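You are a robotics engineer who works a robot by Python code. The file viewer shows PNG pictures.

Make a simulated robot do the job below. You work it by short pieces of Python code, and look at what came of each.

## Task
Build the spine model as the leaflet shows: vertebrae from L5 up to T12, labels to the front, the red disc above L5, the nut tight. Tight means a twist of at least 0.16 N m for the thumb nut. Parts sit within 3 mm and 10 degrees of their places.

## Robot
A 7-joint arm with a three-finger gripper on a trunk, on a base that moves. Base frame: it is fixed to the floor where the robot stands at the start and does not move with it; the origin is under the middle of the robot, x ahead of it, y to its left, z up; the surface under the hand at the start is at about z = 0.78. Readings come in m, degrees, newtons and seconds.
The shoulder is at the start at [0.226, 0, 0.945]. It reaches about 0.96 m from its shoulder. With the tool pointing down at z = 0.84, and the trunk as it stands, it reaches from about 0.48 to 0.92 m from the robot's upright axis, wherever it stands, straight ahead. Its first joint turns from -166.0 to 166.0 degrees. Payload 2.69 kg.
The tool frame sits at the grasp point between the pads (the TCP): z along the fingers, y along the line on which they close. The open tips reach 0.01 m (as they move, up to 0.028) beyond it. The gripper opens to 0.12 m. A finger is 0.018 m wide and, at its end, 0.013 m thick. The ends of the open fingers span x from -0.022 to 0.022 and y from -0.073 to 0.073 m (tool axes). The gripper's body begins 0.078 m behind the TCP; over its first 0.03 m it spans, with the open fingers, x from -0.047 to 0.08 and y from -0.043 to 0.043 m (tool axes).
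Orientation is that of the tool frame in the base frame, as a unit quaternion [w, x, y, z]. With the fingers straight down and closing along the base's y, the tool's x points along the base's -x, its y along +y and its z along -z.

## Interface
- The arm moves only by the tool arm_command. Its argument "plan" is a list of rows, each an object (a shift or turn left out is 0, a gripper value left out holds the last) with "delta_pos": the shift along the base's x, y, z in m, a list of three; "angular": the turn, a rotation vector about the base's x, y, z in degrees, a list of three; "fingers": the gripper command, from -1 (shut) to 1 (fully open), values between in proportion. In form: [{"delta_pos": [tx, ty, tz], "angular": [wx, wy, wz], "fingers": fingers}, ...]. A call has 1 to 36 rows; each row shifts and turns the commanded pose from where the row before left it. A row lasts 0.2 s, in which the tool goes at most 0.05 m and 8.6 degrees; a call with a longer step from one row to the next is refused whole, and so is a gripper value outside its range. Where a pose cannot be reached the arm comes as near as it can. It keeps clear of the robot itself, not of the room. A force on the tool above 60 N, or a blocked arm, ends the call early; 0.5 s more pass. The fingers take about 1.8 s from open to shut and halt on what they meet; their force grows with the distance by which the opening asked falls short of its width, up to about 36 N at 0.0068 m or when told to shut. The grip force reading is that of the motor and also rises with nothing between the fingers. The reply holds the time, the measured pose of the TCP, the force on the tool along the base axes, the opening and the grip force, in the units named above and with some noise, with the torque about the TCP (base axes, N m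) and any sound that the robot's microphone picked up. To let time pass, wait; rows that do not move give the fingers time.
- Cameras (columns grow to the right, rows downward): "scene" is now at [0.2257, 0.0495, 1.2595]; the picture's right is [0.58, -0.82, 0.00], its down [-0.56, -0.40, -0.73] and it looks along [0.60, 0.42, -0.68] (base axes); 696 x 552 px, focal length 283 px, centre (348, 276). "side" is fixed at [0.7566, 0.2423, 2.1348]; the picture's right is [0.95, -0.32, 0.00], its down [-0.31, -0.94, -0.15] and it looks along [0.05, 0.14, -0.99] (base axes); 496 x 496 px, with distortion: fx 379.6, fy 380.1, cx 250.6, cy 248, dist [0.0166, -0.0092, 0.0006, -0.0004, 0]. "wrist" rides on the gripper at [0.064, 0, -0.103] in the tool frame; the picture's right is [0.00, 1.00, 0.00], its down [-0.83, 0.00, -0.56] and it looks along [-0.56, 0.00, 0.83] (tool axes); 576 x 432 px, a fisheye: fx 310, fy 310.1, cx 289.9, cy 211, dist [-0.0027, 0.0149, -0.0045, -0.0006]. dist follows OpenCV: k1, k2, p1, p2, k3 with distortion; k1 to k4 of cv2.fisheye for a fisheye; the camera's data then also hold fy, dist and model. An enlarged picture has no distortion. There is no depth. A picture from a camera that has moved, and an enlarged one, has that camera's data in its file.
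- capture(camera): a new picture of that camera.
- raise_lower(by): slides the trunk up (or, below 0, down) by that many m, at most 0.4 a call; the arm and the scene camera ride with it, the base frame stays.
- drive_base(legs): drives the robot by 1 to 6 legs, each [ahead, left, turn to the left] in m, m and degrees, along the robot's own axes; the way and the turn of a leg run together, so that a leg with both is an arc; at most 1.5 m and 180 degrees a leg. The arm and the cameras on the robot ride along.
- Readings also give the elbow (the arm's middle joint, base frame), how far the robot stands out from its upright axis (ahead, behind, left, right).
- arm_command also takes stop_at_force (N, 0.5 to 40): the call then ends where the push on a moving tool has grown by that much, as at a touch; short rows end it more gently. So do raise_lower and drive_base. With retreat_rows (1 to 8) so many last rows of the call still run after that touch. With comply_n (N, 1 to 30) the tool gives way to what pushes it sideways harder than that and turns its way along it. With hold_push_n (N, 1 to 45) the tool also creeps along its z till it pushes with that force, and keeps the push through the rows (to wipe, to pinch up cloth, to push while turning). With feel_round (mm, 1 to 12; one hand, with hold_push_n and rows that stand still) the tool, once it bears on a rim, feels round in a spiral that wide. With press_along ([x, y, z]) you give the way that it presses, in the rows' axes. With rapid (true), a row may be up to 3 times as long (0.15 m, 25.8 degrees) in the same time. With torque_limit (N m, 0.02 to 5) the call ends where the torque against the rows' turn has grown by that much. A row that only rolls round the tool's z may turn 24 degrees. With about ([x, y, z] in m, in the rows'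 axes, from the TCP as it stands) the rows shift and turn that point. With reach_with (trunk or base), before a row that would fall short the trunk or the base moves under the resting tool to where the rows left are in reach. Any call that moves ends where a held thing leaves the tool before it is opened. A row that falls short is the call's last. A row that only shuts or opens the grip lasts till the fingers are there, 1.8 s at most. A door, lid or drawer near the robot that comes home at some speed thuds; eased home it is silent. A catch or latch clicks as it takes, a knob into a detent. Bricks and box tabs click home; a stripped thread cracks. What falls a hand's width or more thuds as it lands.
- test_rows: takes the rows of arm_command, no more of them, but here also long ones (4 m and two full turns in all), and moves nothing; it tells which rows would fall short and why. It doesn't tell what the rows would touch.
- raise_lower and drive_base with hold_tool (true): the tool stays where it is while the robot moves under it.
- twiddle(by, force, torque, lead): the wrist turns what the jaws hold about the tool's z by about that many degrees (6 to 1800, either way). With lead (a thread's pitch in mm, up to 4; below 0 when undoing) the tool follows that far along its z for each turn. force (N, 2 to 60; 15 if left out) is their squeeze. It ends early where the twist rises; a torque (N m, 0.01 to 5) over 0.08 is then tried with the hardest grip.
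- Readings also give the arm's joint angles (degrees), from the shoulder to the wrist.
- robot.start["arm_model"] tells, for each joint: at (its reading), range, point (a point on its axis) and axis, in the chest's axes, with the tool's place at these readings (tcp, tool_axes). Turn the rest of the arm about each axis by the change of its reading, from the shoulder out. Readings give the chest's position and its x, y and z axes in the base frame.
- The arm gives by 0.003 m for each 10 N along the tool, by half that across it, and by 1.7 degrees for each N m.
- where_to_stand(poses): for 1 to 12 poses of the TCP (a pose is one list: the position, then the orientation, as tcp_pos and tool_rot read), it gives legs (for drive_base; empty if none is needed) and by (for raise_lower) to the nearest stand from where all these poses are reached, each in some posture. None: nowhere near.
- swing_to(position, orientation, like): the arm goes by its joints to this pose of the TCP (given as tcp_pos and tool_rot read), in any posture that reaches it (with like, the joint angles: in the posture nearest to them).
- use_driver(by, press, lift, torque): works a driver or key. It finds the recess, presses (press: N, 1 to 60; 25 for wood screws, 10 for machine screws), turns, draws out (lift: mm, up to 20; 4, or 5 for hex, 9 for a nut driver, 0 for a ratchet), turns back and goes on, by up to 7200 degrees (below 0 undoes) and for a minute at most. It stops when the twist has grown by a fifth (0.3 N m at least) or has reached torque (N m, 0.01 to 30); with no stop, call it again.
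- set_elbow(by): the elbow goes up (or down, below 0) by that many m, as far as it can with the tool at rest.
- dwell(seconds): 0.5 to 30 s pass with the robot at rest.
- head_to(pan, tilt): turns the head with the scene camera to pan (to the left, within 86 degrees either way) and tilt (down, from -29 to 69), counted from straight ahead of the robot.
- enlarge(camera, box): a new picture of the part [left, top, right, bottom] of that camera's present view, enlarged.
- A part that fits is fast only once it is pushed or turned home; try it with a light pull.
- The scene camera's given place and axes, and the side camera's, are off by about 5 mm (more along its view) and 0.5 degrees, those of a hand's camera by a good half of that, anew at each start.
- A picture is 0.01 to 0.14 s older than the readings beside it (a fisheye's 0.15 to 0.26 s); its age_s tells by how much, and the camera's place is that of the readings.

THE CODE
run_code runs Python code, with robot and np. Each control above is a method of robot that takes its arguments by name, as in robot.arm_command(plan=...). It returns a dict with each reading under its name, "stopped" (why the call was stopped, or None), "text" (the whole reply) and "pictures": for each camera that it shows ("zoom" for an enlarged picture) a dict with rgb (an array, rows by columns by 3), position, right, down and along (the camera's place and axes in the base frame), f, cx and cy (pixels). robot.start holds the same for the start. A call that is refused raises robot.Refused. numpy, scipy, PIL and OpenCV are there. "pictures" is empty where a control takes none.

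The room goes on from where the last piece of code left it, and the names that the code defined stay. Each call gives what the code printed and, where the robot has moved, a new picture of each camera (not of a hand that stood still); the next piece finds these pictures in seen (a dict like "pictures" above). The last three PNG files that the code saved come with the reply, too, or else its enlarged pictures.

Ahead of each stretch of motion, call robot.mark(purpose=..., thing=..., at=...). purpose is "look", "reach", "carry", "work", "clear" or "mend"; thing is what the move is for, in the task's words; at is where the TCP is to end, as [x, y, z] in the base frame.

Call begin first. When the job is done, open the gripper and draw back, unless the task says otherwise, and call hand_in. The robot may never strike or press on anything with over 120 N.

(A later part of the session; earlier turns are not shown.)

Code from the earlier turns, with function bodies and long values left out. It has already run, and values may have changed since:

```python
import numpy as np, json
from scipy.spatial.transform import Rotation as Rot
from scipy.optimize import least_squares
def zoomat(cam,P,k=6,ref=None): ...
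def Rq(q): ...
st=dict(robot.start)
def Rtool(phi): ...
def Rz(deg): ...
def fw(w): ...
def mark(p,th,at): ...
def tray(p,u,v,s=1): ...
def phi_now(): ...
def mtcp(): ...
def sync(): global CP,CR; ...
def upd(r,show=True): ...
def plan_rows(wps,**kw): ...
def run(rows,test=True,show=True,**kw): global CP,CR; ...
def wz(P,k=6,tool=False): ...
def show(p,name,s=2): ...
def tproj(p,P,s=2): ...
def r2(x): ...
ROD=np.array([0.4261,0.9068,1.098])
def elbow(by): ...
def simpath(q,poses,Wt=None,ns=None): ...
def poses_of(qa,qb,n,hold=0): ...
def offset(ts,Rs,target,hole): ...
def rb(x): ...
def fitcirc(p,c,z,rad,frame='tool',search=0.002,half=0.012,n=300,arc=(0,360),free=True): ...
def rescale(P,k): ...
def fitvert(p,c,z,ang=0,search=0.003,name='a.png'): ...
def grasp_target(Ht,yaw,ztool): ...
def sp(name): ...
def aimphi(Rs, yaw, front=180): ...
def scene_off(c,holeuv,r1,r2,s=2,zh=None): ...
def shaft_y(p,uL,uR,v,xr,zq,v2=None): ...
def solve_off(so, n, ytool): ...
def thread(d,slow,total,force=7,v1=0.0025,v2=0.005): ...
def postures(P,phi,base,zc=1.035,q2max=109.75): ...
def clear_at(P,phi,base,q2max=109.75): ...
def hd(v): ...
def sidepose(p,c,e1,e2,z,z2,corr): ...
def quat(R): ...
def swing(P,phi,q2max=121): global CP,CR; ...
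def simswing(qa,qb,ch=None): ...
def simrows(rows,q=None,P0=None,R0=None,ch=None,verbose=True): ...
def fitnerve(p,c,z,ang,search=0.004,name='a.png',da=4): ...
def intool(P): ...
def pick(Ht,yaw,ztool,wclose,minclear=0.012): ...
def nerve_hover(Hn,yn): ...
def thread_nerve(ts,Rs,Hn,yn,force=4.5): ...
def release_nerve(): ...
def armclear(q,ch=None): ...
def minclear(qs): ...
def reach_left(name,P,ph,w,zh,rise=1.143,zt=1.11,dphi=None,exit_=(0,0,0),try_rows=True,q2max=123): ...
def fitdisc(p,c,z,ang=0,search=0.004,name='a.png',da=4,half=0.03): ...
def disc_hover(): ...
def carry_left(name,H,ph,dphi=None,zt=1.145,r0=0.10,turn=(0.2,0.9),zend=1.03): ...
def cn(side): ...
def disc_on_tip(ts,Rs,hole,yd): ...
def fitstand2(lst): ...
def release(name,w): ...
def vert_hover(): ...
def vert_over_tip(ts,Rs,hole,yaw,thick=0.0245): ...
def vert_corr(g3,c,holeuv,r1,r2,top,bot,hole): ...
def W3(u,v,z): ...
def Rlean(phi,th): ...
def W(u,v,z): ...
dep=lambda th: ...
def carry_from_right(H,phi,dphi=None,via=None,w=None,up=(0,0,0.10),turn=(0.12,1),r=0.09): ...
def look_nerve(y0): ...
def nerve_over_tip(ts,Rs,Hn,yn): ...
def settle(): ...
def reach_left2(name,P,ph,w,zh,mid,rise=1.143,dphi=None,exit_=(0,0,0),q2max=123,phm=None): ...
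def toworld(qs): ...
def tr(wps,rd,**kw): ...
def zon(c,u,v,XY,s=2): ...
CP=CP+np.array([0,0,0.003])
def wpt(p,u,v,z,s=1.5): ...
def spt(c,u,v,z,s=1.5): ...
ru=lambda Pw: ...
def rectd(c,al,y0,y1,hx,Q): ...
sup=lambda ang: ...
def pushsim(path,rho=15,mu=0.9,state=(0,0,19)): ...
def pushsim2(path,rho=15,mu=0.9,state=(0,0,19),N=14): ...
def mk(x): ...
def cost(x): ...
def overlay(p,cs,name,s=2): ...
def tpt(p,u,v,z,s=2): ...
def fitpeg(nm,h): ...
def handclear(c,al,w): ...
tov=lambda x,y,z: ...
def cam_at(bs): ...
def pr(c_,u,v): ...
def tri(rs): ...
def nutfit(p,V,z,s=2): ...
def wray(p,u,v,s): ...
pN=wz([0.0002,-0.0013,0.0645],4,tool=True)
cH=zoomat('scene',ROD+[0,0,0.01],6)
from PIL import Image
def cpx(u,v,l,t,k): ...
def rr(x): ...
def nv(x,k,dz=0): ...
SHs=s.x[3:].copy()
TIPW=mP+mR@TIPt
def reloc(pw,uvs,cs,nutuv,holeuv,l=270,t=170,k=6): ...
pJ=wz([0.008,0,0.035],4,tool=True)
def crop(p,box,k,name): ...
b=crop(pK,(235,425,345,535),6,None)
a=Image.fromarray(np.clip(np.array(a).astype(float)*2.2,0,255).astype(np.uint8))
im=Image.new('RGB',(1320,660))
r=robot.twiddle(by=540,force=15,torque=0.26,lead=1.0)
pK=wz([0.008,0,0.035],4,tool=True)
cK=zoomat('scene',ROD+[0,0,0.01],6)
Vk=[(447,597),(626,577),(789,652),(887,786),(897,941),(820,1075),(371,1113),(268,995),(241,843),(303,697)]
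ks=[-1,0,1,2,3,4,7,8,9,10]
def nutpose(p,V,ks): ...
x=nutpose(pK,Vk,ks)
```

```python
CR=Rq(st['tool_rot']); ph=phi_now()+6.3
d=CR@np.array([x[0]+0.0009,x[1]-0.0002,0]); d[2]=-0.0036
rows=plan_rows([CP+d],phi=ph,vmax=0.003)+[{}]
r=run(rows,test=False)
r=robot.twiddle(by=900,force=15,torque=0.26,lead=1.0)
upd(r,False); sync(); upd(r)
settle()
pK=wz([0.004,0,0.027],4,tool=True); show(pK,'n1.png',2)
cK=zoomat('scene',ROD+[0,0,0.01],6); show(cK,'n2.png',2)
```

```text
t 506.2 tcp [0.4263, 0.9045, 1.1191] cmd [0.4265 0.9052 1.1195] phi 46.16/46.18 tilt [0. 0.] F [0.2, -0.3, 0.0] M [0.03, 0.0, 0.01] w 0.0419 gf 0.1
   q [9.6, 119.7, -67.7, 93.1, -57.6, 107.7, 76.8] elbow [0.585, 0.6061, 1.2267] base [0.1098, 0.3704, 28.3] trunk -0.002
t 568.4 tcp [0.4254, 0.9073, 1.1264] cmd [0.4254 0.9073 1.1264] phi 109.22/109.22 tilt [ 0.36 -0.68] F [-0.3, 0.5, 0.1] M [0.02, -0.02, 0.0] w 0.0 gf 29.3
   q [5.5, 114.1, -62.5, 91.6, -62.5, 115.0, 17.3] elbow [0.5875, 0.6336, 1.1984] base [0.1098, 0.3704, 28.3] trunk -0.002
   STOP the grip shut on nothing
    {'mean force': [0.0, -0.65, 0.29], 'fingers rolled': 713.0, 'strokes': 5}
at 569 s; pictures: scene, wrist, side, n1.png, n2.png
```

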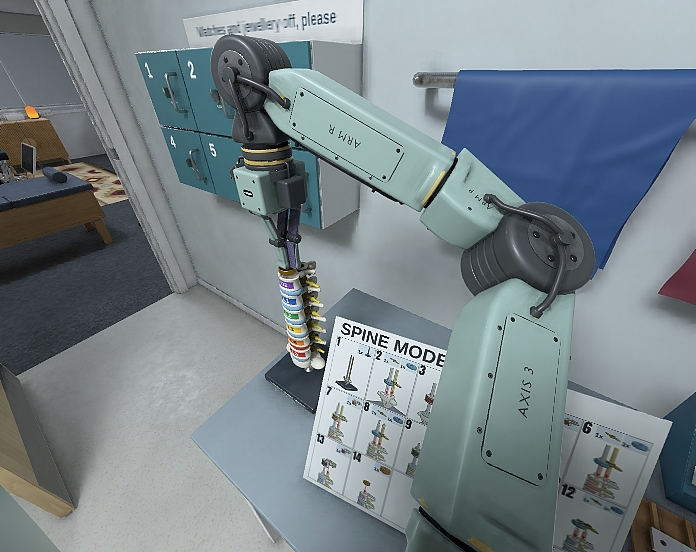

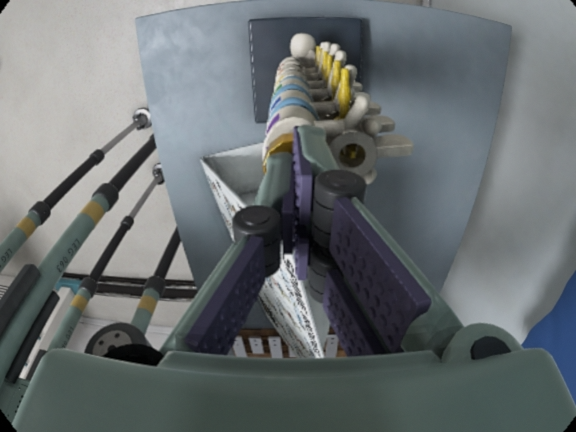

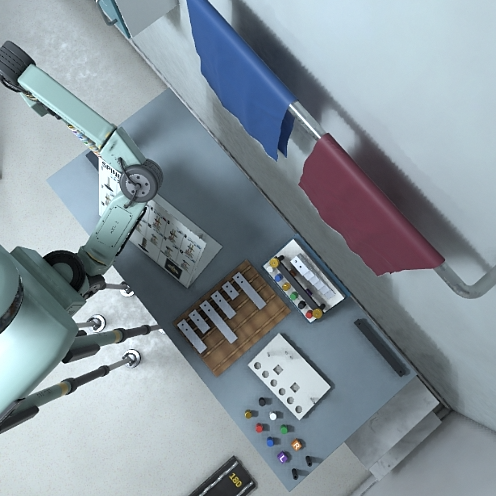

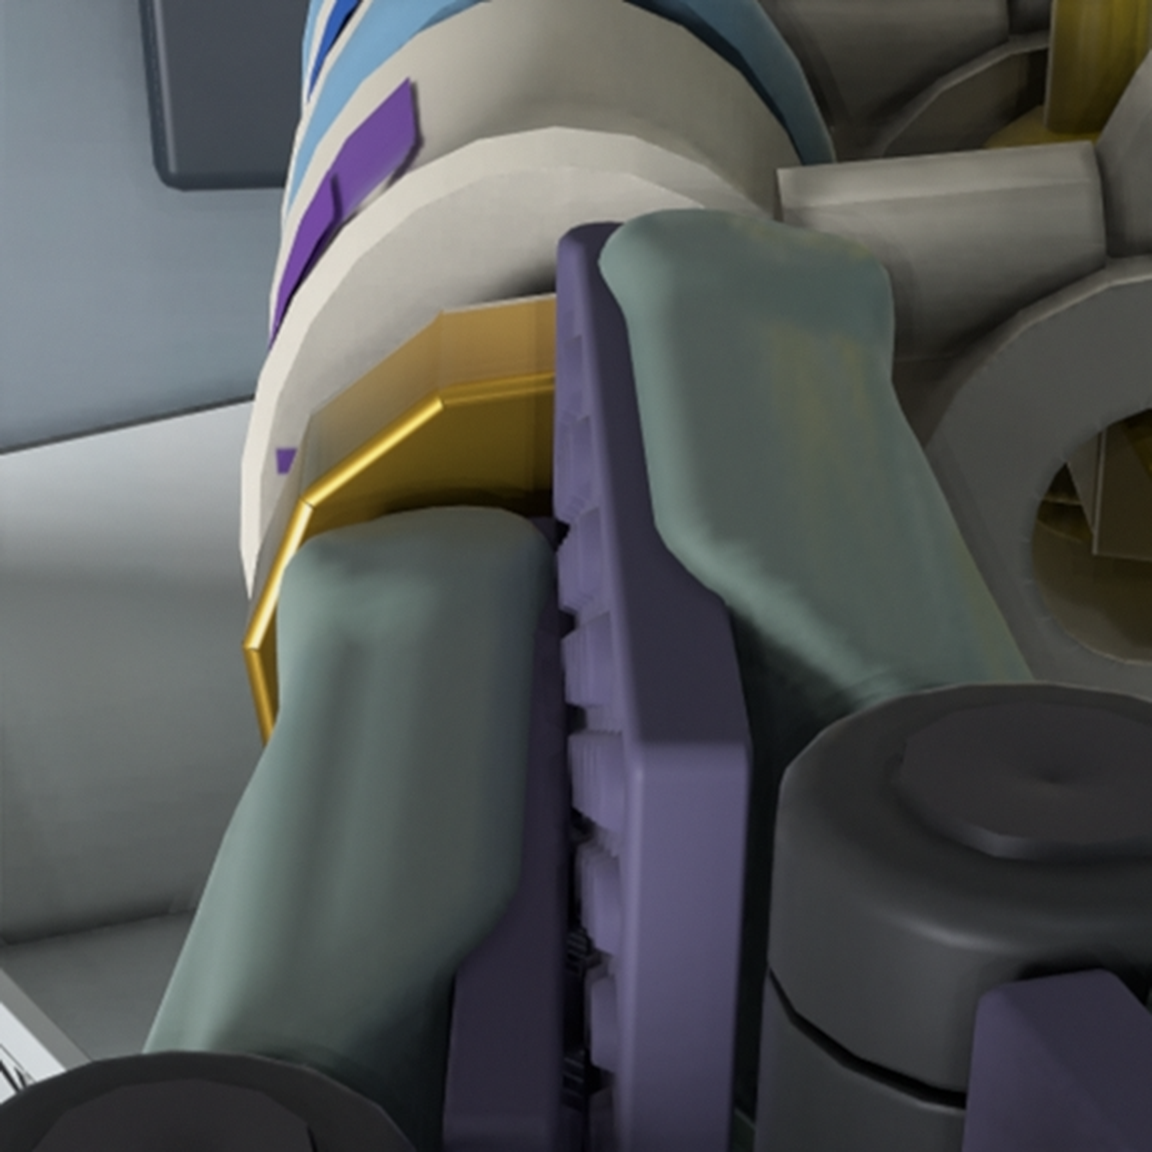

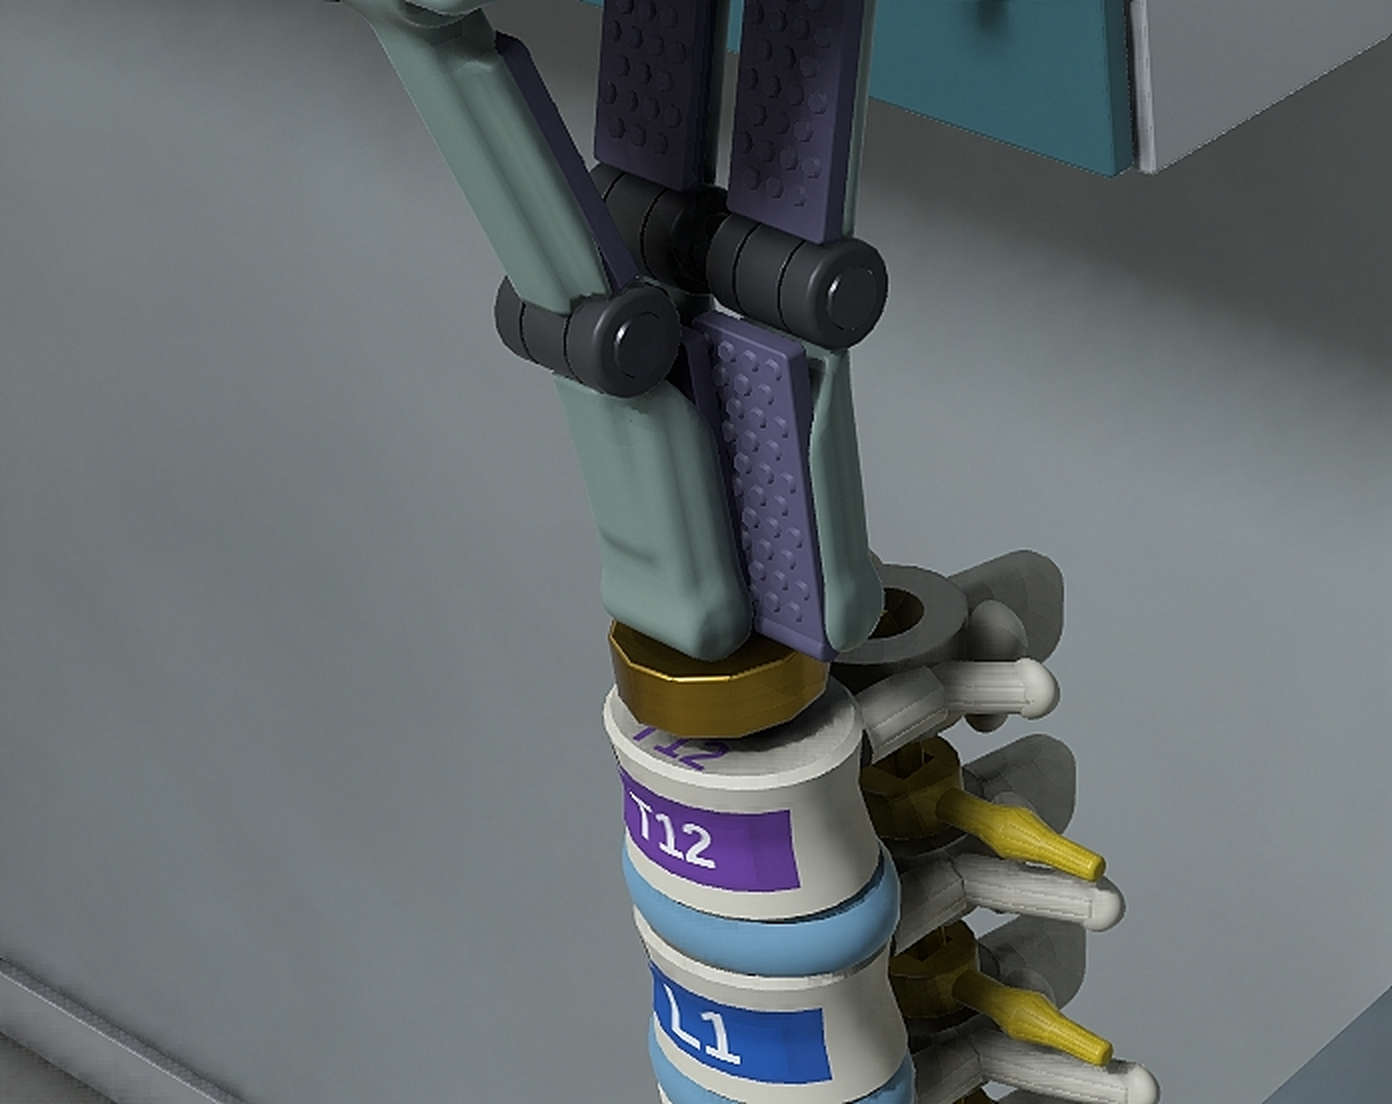

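```python
def nutpose2(p,V,ks,dz,z0,zs=0.002):
    def rr(x):
        P=np.array([x[:3]+[0.015*np.cos(np.radians(15+30*k+x[3])),0.015*np.sin(np.radians(15+30*k+x[3])),0.0003+h] for k,h in zip(ks,dz)])
        return np.r_[(tproj(p,P)-np.array(V)).ravel()/2,(x[2]-z0)/zs]
    s_=least_squares(rr,[0,0,z0,0],x_scale=[.001,.001,.001,1]); print('nut',s_.x[:3]*1000,'yaw',s_.x[3],'res',np.std(s_.fun)); return s_.x
x=nutpose2(pK,[(441,398),(303,501),(245,649),(441,313),(312,415)],[-1,-2,-3,-1,-2],[0,0,0,0.0094,0.0094],0.0285)
print(mtcp()+Rq(st['tool_rot'])@x[:3], phi_now())
for nm,c_,uv in (('after 1st',cK,(716,680)),): print(zon(cK,716,680,[0.4215,0.8925]))
print(r['text'])
```

```text
nut [ 0.0103  0.1781 26.363 ] yaw -8.734870385144985 res 1.3854783676972429
[0.4257 0.907  1.1   ] 109.21700268451524
1.0965484053047405
time: 568.4
tcp_pos: [0.4254, 0.9073, 1.1264]
tool_rot: [0.006, 0.579, 0.815, -0.003]
wrist_force: [-0.3, 0.5, 0.1]
mean force: [0.0, -0.65, 0.29]
moment: [0.02, -0.02, 0.0]
width: 0.0
gripper_force: 29.3
joint angles: [5.5, 114.1, -62.5, 91.6, -62.5, 115.0, 17.3]
elbow: [0.5875, 0.6336, 1.1984]
trunk travel left (down, up): [-0.615, -0.002]
robot x, y, heading: [0.1098, 0.3704, 28.3]
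stands out: [0.623, 0.306, 0.409, 0.306]
chest position: [0.2175, 0.4303, 1.0382]
chest axes: [[0.8793, 0.4762, 0.0], [-0.4762, 0.8793, 0.0], [0.0, 0.0, 1.0]]
head pan, tilt: [28.1, 36.0]
fingers rolled: 713.0
strokes: 5
stopped: the grip shut on nothing
at 569 s; pictures: none, as the robot has not moved
```

```python
CR=Rq(st['tool_rot']); ph0=phi_now(); phT=ph0+8.7+150
G=np.array([0.4260,0.9054,1.1170])
mark('mend','thumb nut',G)
lean=np.degrees(Rot.from_matrix(Rtool(ph0+6)@CR.T).as_rotvec())
rows=[{'delta_pos':[0,0,0.002],'angular':[float(v) for v in lean],'fingers':fw(0.040)}]
rest=phT-ph0-6
tail=[7,5,2.5,0]; n=7; big=(rest-sum(tail))/n
rows+=[{'angular':[0,0,float(big)]}]*n
d=G-(CP+[0,0,0.002])
for a,f_ in zip(tail,[0.25,0.35,0.25,0.15]): rows.append({'delta_pos':[float(v) for v in d*f_],'angular':[0,0,float(a)]})
rows+=[{},{}]
r=run(rows,stop_at_force=6)
pK=wz([0.004,0,0.022],4,tool=True); show(pK,'n1.png',2)
cK=zoomat('scene',ROD+[0,0,0.01],6); show(cK,'n2.png',2)
```

```text
t 571.8 tcp [0.4261, 0.9045, 1.1202] cmd [0.426  0.9054 1.117 ] phi -92.19/-92.08 tilt [-0.08  0.08] F [-0.5, 1.2, -0.6] M [-0.01, 0.0, -0.03] w 0.04 gf 0.1
   q [5.8, 112.0, -61.3, 93.2, -63.8, 115.0, -140.3] elbow [0.5964, 0.6355, 1.1891] base [0.1098, 0.3704, 28.3] trunk -0.002
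    {'mean force': [-0.07, 0.08, 0.09]}
at 572 s; pictures: scene, wrist, side, n1.png, n2.png
```

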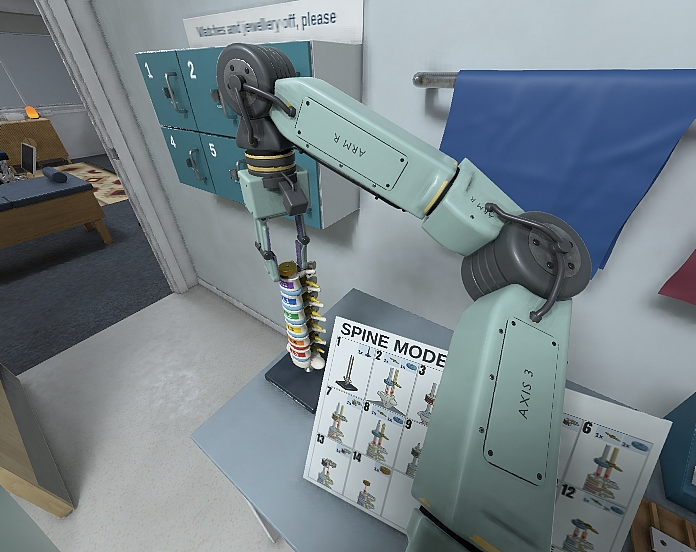

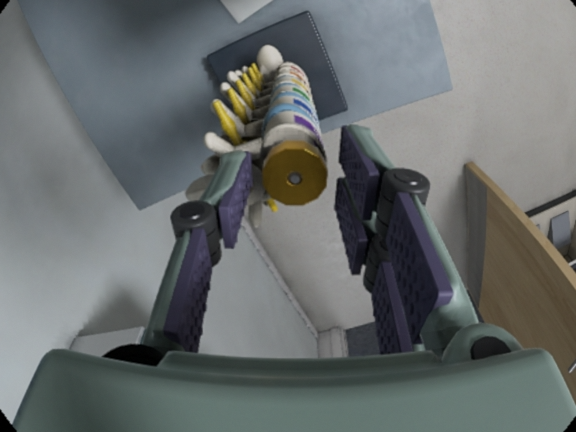

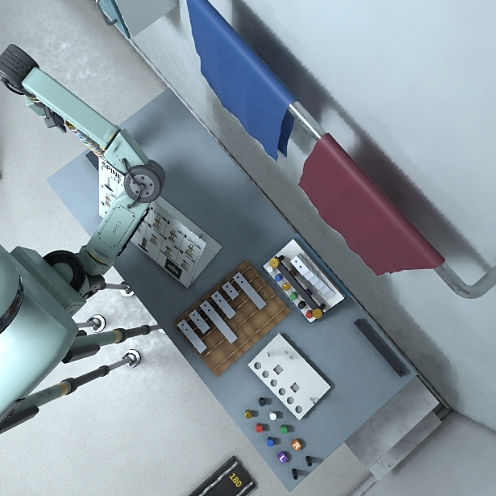

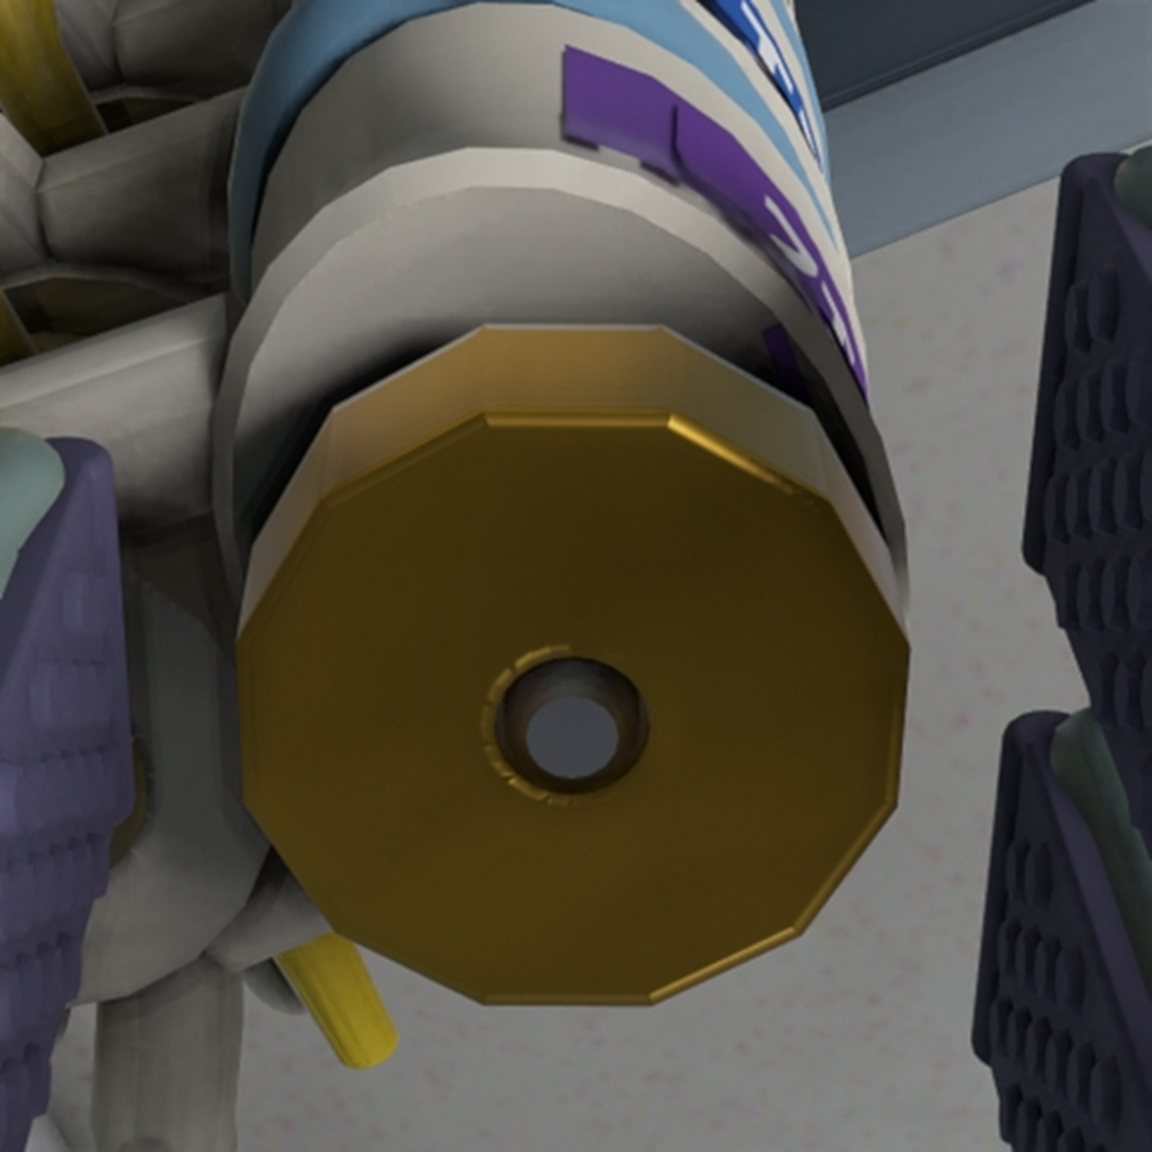

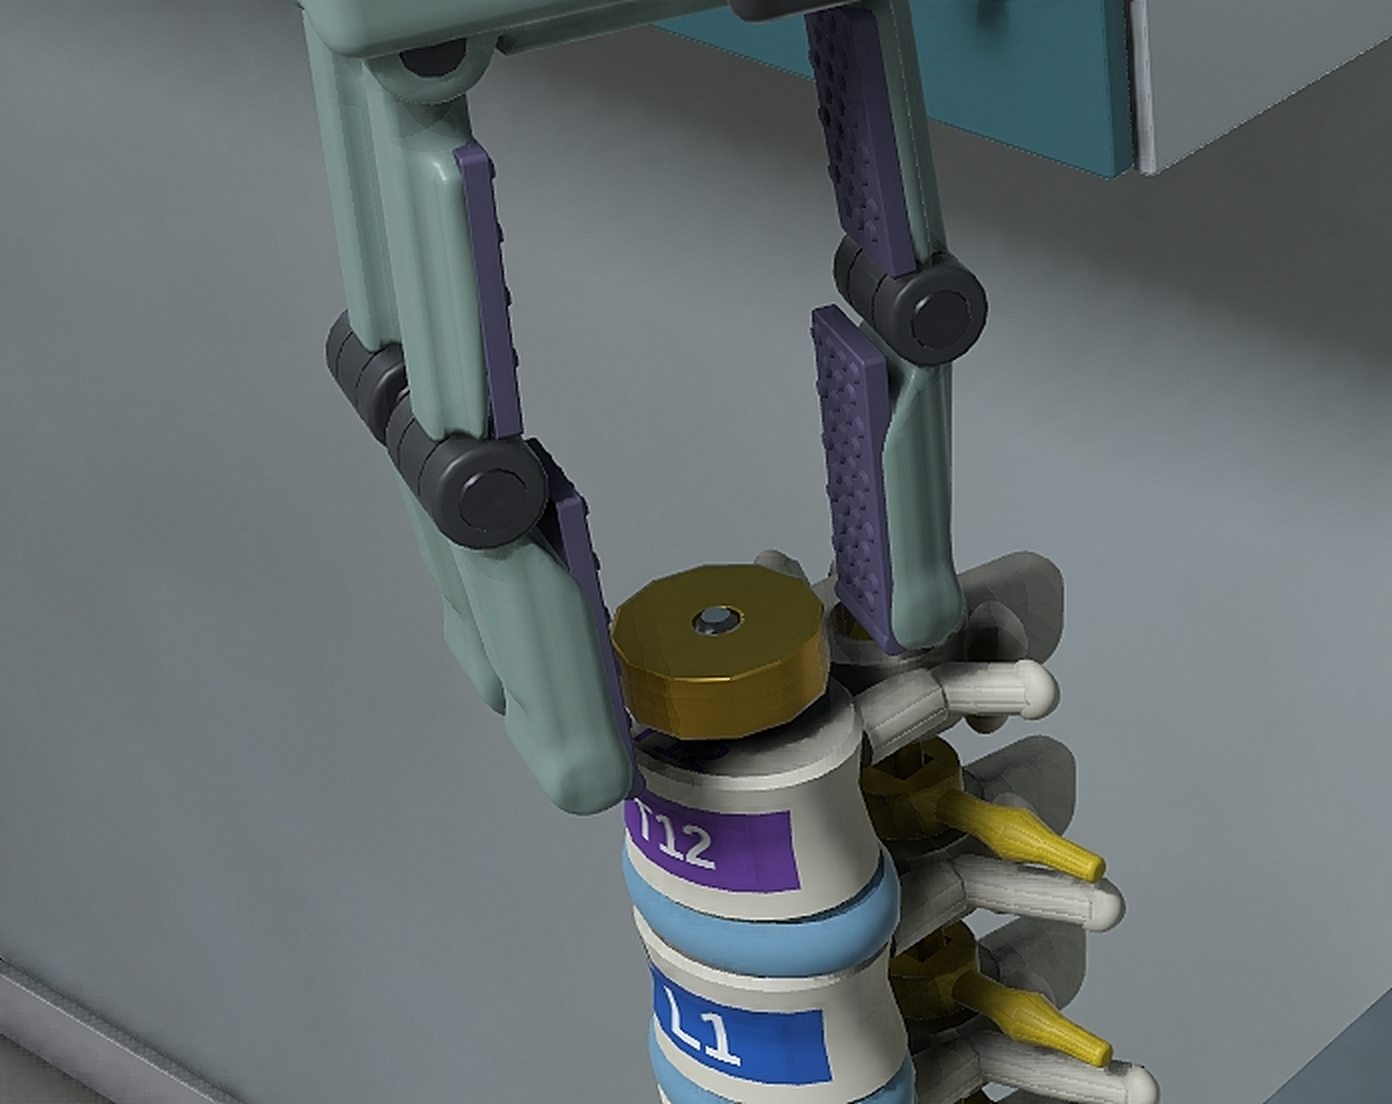

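```python
V=[(485,412),(672,414),(830,499),(910,646),(897,806),(803,935),(652,1005),(483,1003),(335,931),(245,800),(238,640),(323,495)]
c_,R_,y_,Q=nutfit(pK,V,0.0166); print(c_*1000,R_*1000,y_)
x=nutpose(pK,V,list(range(-1,11)))
for z in (x[2]-0.0008,x[2]-0.0012,x[2]-0.0016): print(z,tpt(pK,572,737,z)*1000, tpt(pK,572,724,x[2])*1000)
XY=(TIPW+SHs)[:2]
a=cpx(527,821,270,170,6); b=cpx(577.5,1105,270,170,6)
zt_=zon(cH,*a,XY,s=1); zh_=zon(cH,*b,XY,s=1); print('tip',zt_,'T12',zh_,zt_-zh_,'nut top now',zon(cK,718,620,XY),'tip now',zon(cK,715,613,XY))
```

```text
[ 0.5946 -0.0229 16.6   ] 14.55918856709065 0.17587047469633701
nut [-1.3197  0.0435 19.9529] yaw 0.17089278382060194 res 1.0832004069782224
0.019152862955231834 [-1.341   0.0057 19.1529] [-1.1267  0.0115 19.9529]
0.018752862955231833 [-1.1292 -0.0016 18.7529] [-1.1267  0.0115 19.9529]
0.018352862955231832 [-0.9175 -0.0089 18.3529] [-1.1267  0.0115 19.9529]
tip 1.0989014062735112 T12 1.0826044877689036 0.01629691850460757 nut top now 1.0976805863668029 tip now 1.098904153591678
at 572 s; pictures: none, as the robot has not moved
```

```python
mark('work','thumb nut',[0.426,0.9054,1.115])
r=run([{'delta_pos':[0,0,-0.002],'fingers':fw(0.034)},{'fingers':fw(0.025)},{},{}],test=False)
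ang=[6,12]+[16]*17+[7,3]; print(sum(ang))
rows=[{'angular':[0,0,-float(a)]} for a in ang]+[{},{}]
print(robot.test_rows(plan=rows)['text'])
ab_=CR@np.array([-0.0005,0.0004,0]); CP0=CP.copy(); CR0=CR.copy()
r=robot.arm_command(plan=rows,torque_limit=0.09,stop_at_force=10,about=[float(x) for x in ab_])
upd(r,False)
if r['stopped']: sync()
else: CR=Rz(-sum(ang))@CR0; CP=CP0+ab_-Rz(-sum(ang))@ab_
upd(r)
pK=wz([0.004,0,0.022],4,tool=True); show(pK,'n1.png',2)
cK=zoomat('scene',ROD+[0,0,0.01],6); show(cK,'n2.png',2)
```

```text
t 573.1 tcp [0.4266, 0.9043, 1.1176] cmd [0.426  0.9054 1.115 ] phi -92.19/-92.08 tilt [-0.08  0.08] F [-0.4, -0.7, 0.0] M [0.01, -0.02, 0.0] w 0.0293 gf 17.0
   q [5.9, 111.8, -61.3, 93.7, -63.8, 114.8, -140.1] elbow [0.5972, 0.6321, 1.1888] base [0.1098, 0.3704, 28.3] trunk -0.002
    {'mean force': [-0.16, -0.16, -0.04]}
300
every row is in reach
t 573.9 tcp [0.4266, 0.9042, 1.1175] cmd [0.4266 0.9042 1.1175] phi -92.68/-92.68 tilt [0.   0.16] F [0.1, 0.3, 0.2] M [-0.07, -0.05, 0.03] w 0.0291 gf 16.8
   q [5.9, 111.8, -61.3, 93.7, -63.8, 114.8, -139.6] elbow [0.5972, 0.6321, 1.1888] base [0.1098, 0.3704, 28.3] trunk -0.002
   STOP stopped in row 2: the torque grew by the amount asked; the commanded pose is now the measured one
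at 574 s; pictures: scene, wrist, side, n1.png, n2.png
```

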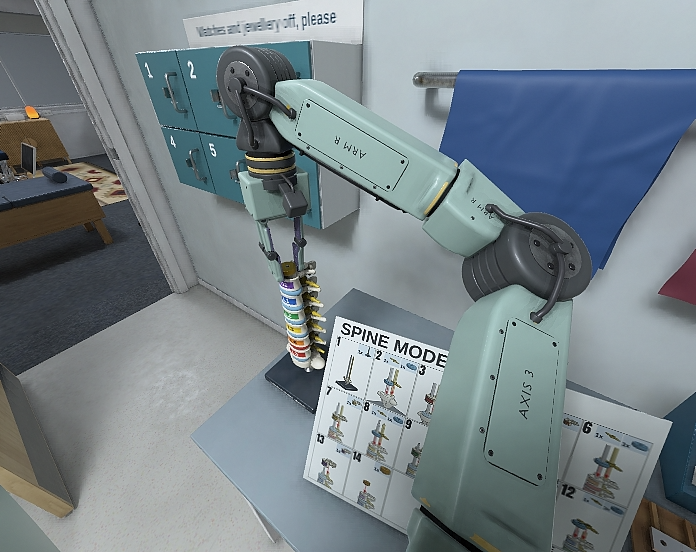

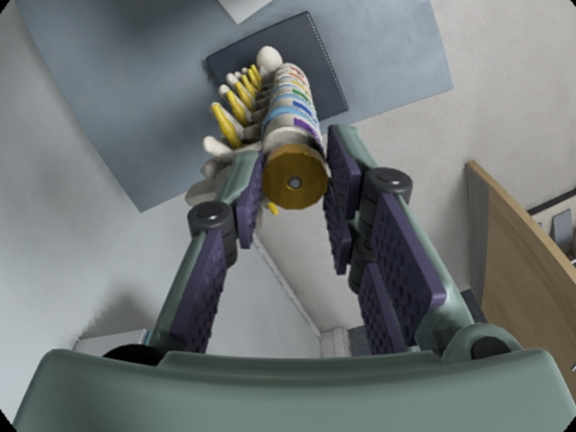

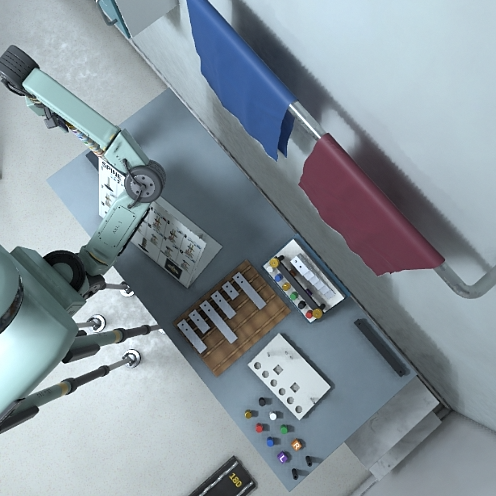

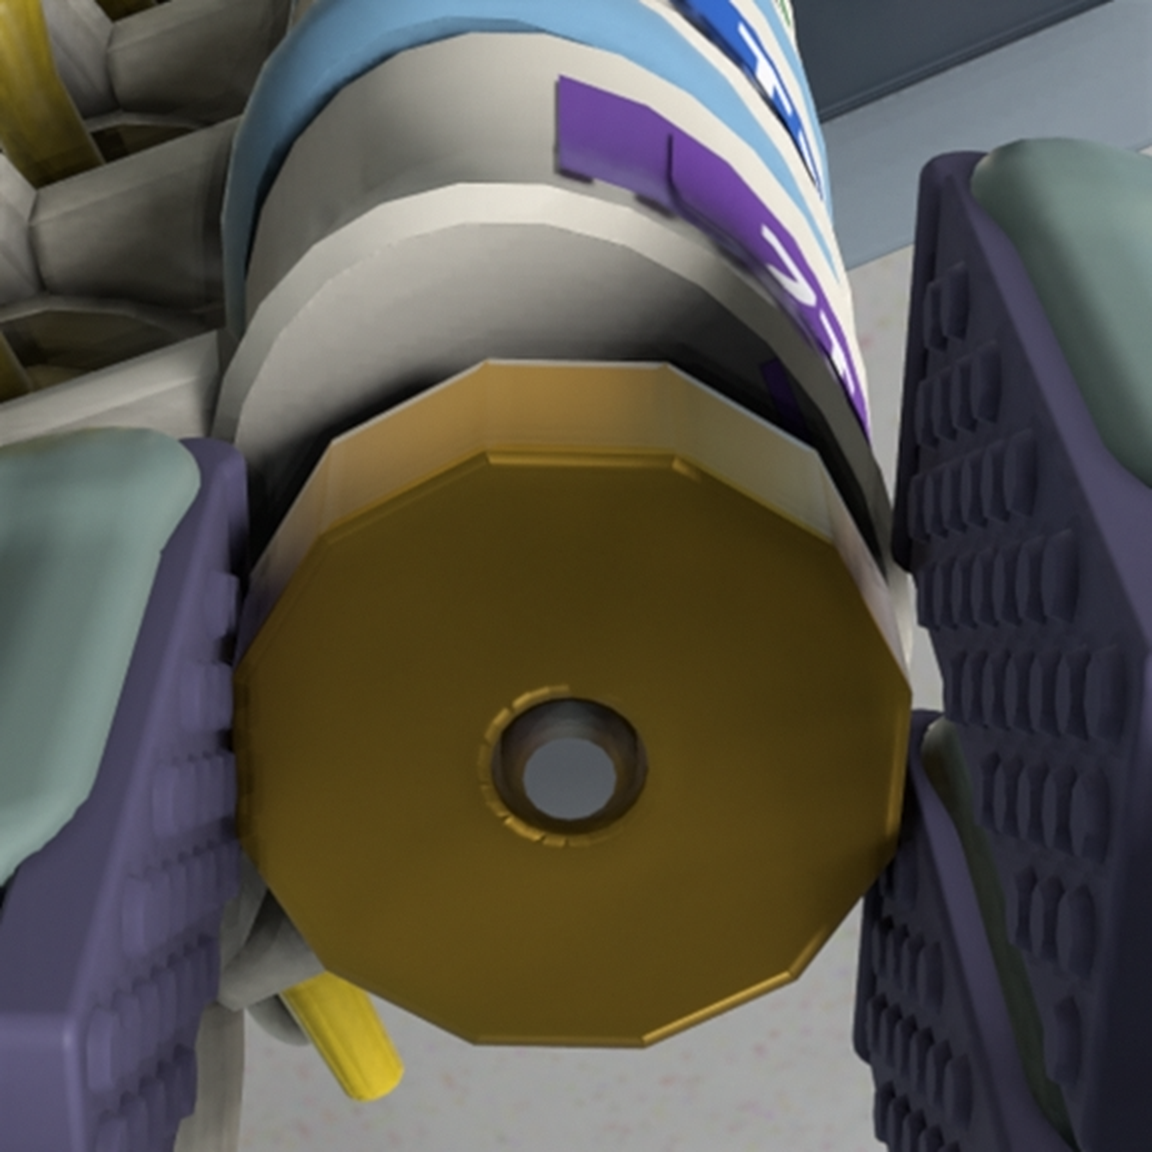

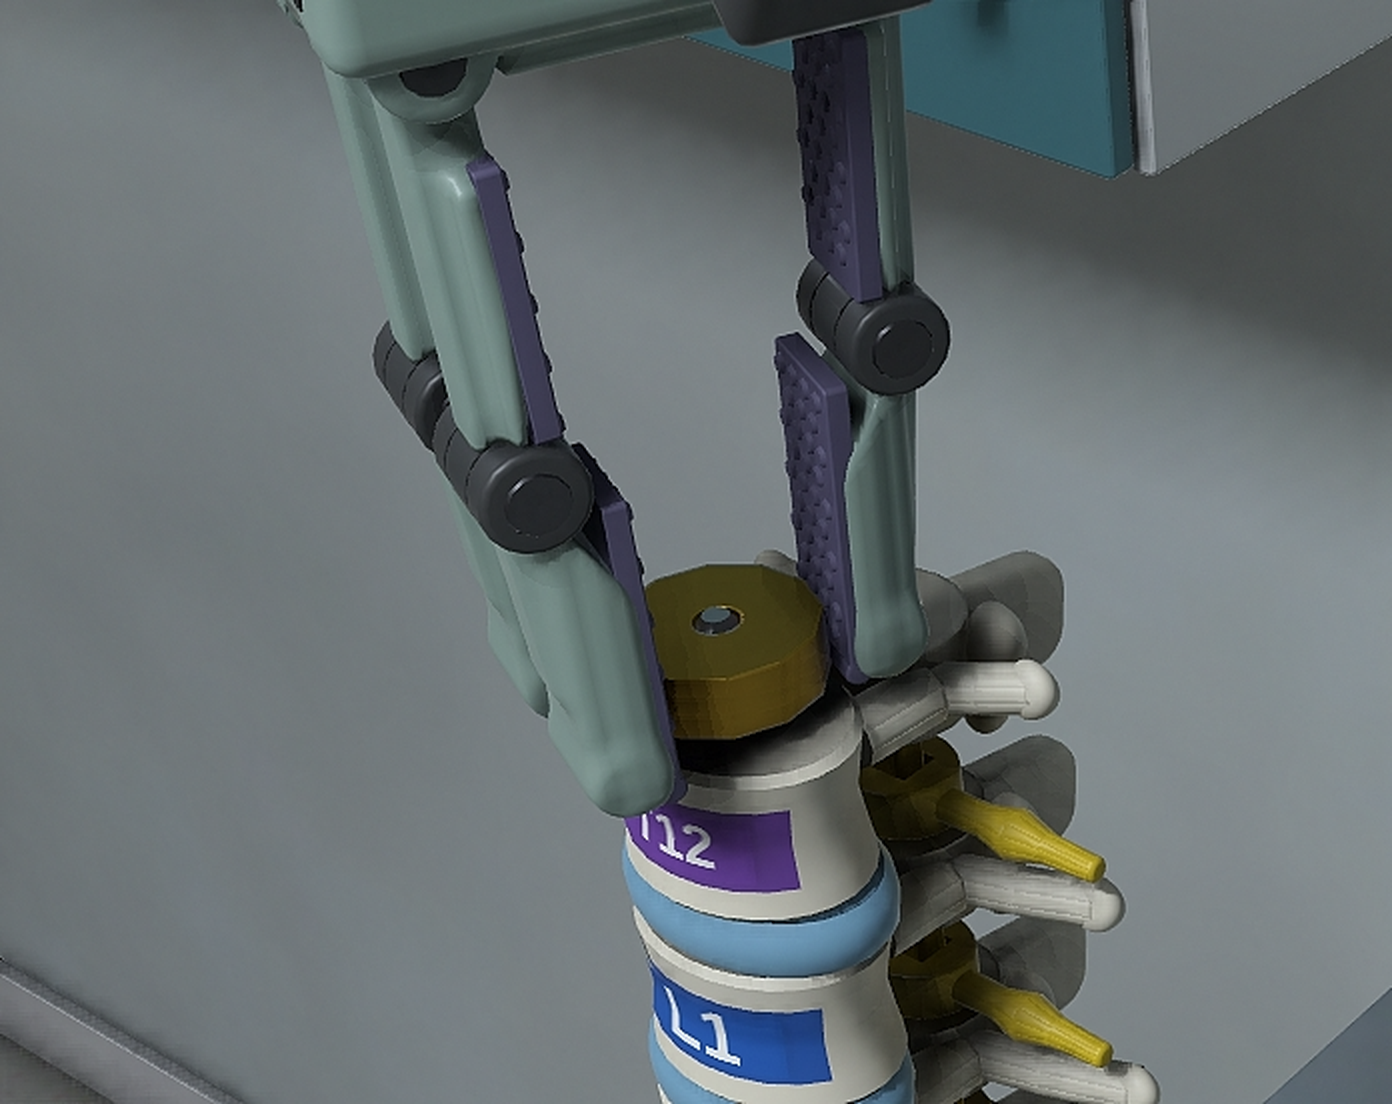

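```python
r=robot.twiddle(by=290,force=15,torque=0.26,lead=1.0)
upd(r,False); sync(); upd(r); print(r['text'])
settle()
pK=wz([0.004,0,0.022],4,tool=True); show(pK,'n1.png',2)
cK=zoomat('scene',ROD+[0,0,0.01],6); show(cK,'n2.png',2)
```

```text
t 584.4 tcp [0.4265, 0.903, 1.1212] cmd [0.4265 0.903  1.1212] phi -94.13/-94.13 tilt [-0.16  0.17] F [0.2, 0.0, -0.2] M [0.01, -0.02, 0.02] w 0.044 gf 0.0
   q [5.8, 112.2, -61.1, 93.3, -63.7, 115.0, -138.2] elbow [0.5959, 0.6314, 1.1897] base [0.1098, 0.3704, 28.3] trunk -0.002
   STOP the twist at the wrist rose to the torque asked for
    {'mean force': [0.13, 0.0, 0.12], 'fingers rolled': 1.0, 'strokes': 2}
time: 584.4
tcp_pos: [0.4265, 0.903, 1.1212]
tool_rot: [0.0, -0.681, 0.732, 0.002]
wrist_force: [0.2, 0.0, -0.2]
mean force: [0.13, 0.0, 0.12]
moment: [0.01, -0.02, 0.02]
width: 0.044
gripper_force: 0.0
joint angles: [5.8, 112.2, -61.1, 93.3, -63.7, 115.0, -138.2]
elbow: [0.5959, 0.6314, 1.1897]
trunk travel left (down, up): [-0.615, -0.002]
robot x, y, heading: [0.1098, 0.3704, 28.3]
stands out: [0.626, 0.306, 0.366, 0.306]
chest position: [0.2175, 0.4303, 1.0382]
chest axes: [[0.8793, 0.4762, 0.0], [-0.4762, 0.8793, 0.0], [0.0, 0.0, 1.0]]
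head pan, tilt: [28.1, 36.0]
fingers rolled: 1.0
strokes: 2
stopped: the twist at the wrist rose to the torque asked for
at 585 s; pictures: scene, wrist, side, n1.png, n2.png
```

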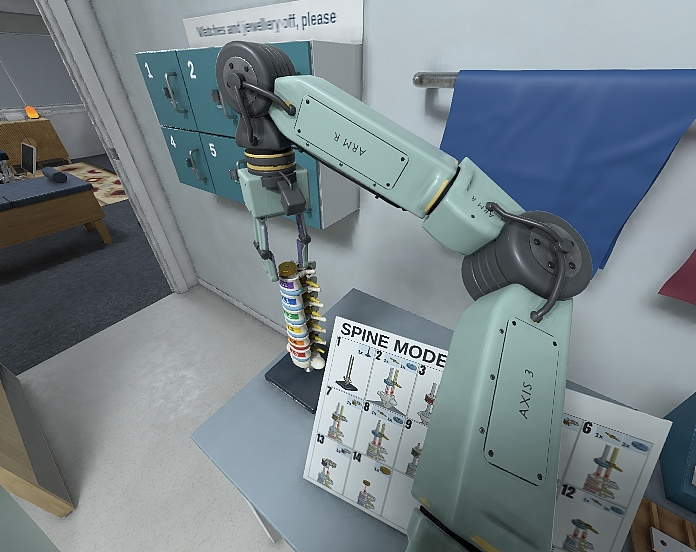

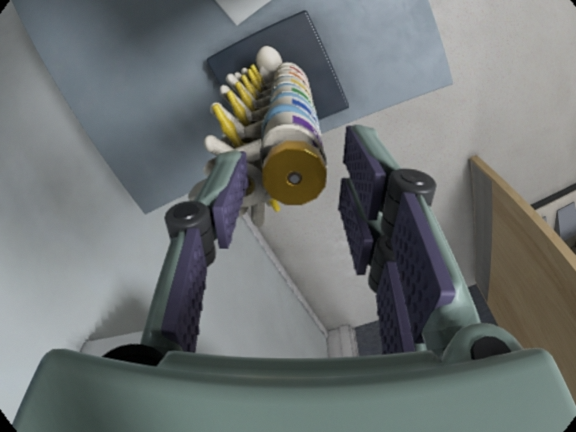

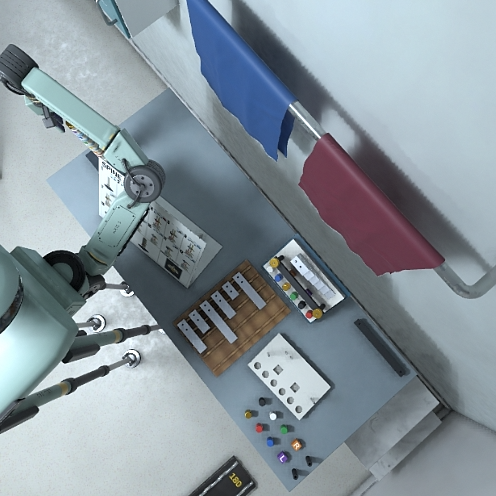

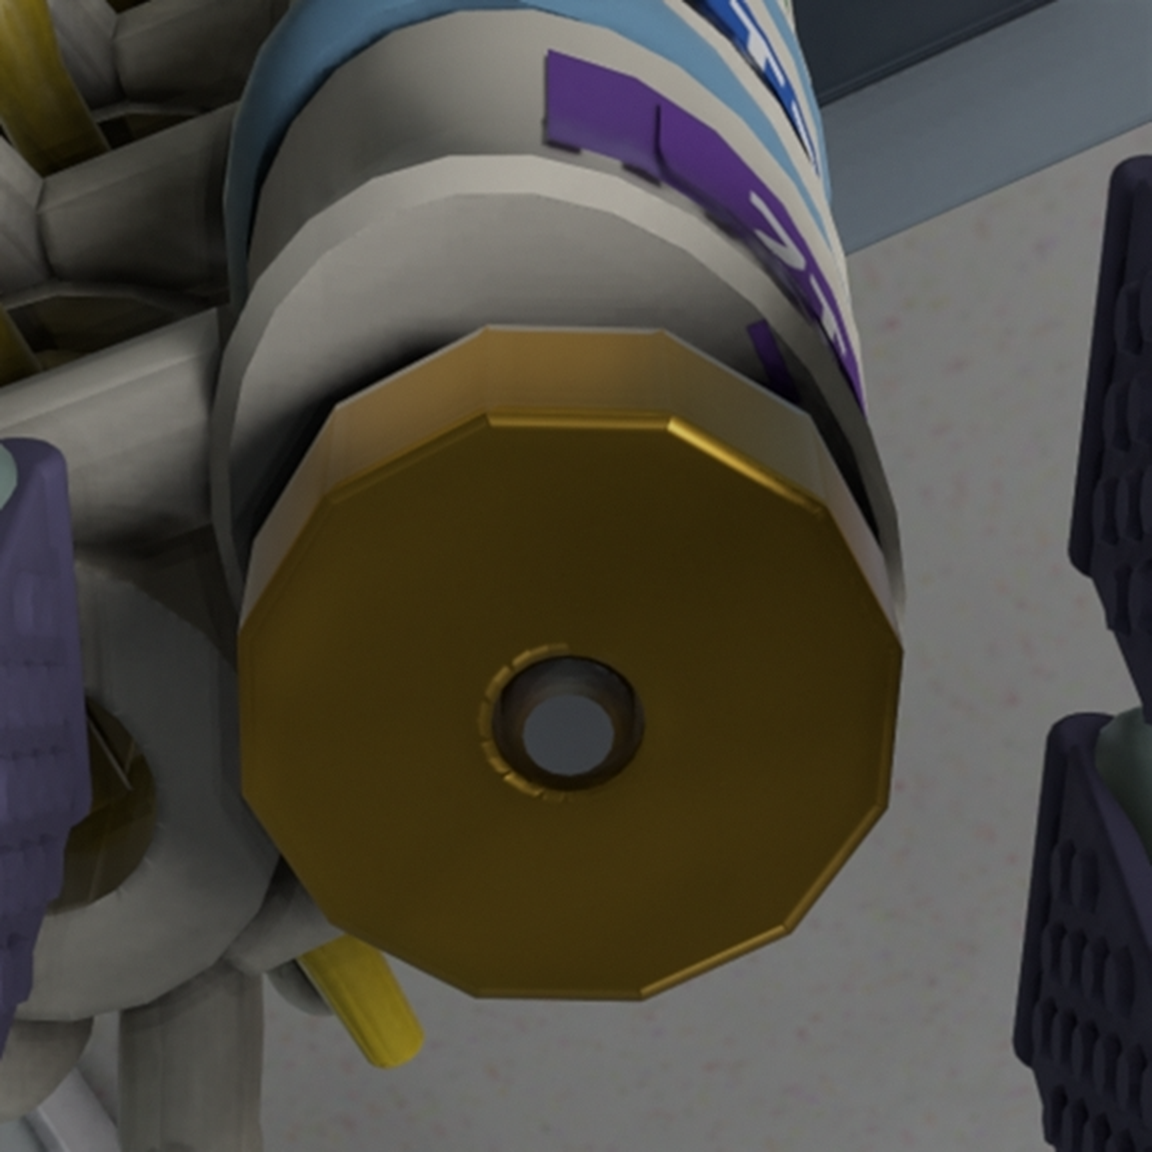

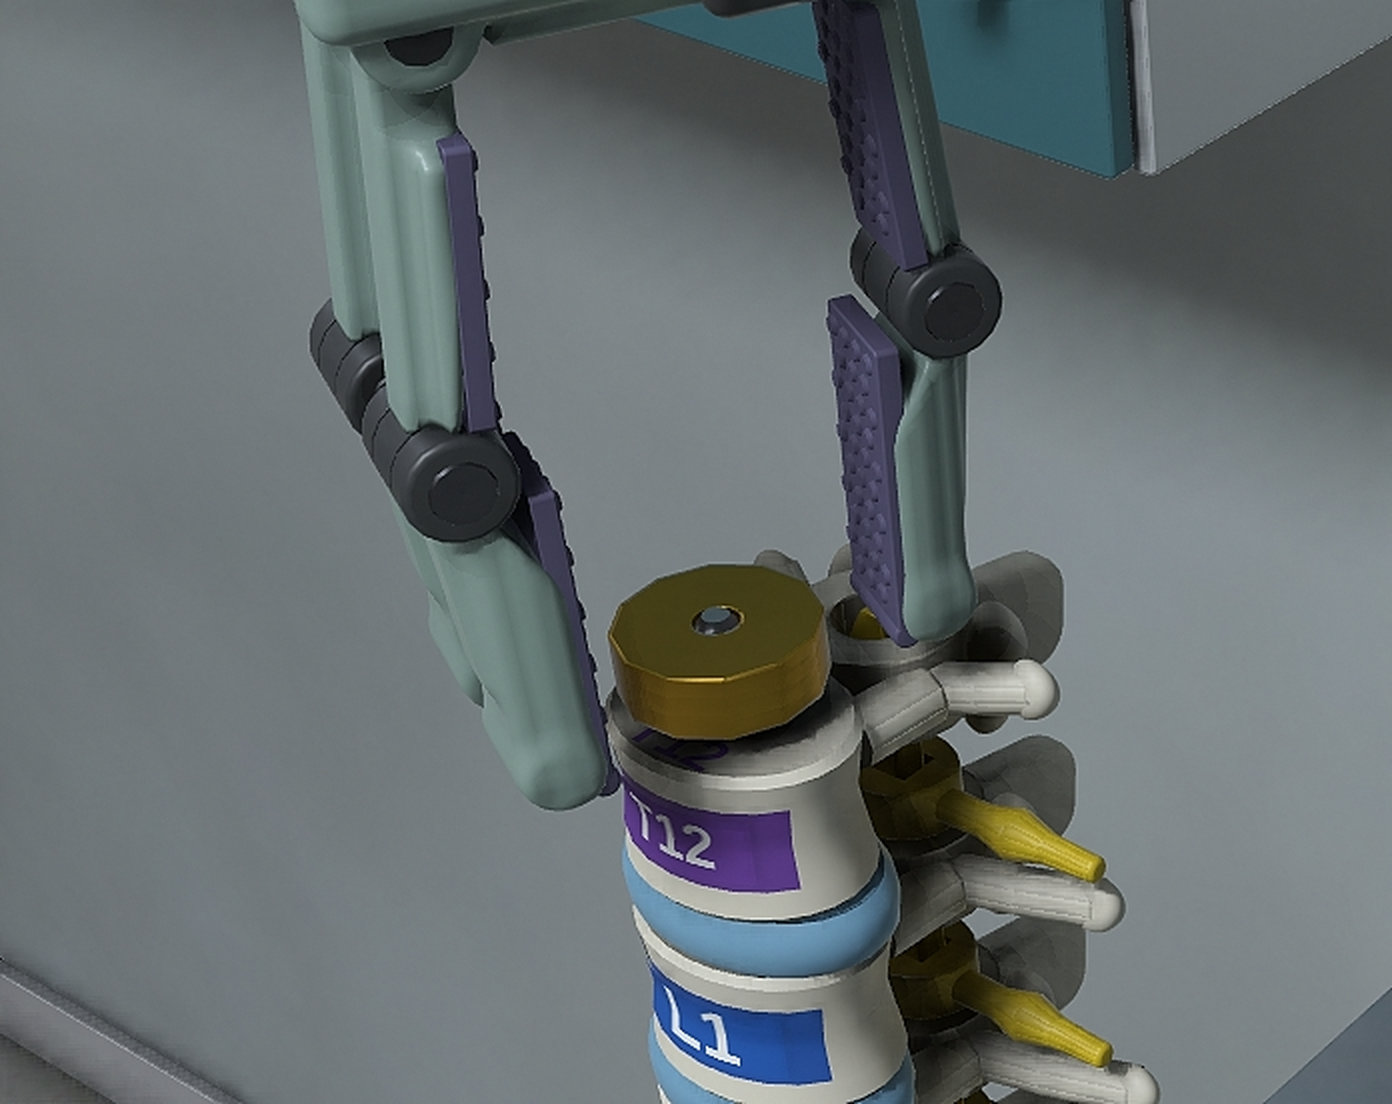

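```python
cx=0.00018; 
rb_=0.5*np.linalg.norm(tpt(pN,515,605,0.065)-tpt(pN,633,605,0.065)); print('bore r',rb_*1000)
for v in (661,604,577):
    o,d_=tray(pN,574,v,2); t=(cx-rb_-o[0])/d_[0]; print(v,'depth',(o[2]+t*d_[2]-0.0645)*1000)
print('nut top over T12',(zon(cK,718,620,XY)-zh_)*1000)
im=np.array(Image.fromarray(cK['rgb']).crop((290,270,450,410)).resize((1280,1120),Image.LANCZOS)).astype(float)/255
Image.fromarray((np.clip(im,0,1)**0.45*255).astype(np.uint8)).save('n1.png')
show(crop(pN,(250,265,325,345),8,None) and {'rgb':(np.clip(np.array(crop(pN,(250,265,325,345),8,None))/255,0,1)**0.5*255).astype(np.uint8)},'n2.png',1.5)
```

```text
bore r 3.36174929722379
661 depth 0.36220967402758597
604 depth 9.446970892820621
577 depth 14.02791213735141
nut top over T12 15.075745790442685
at 585 s; pictures: n1.png, n2.png
```

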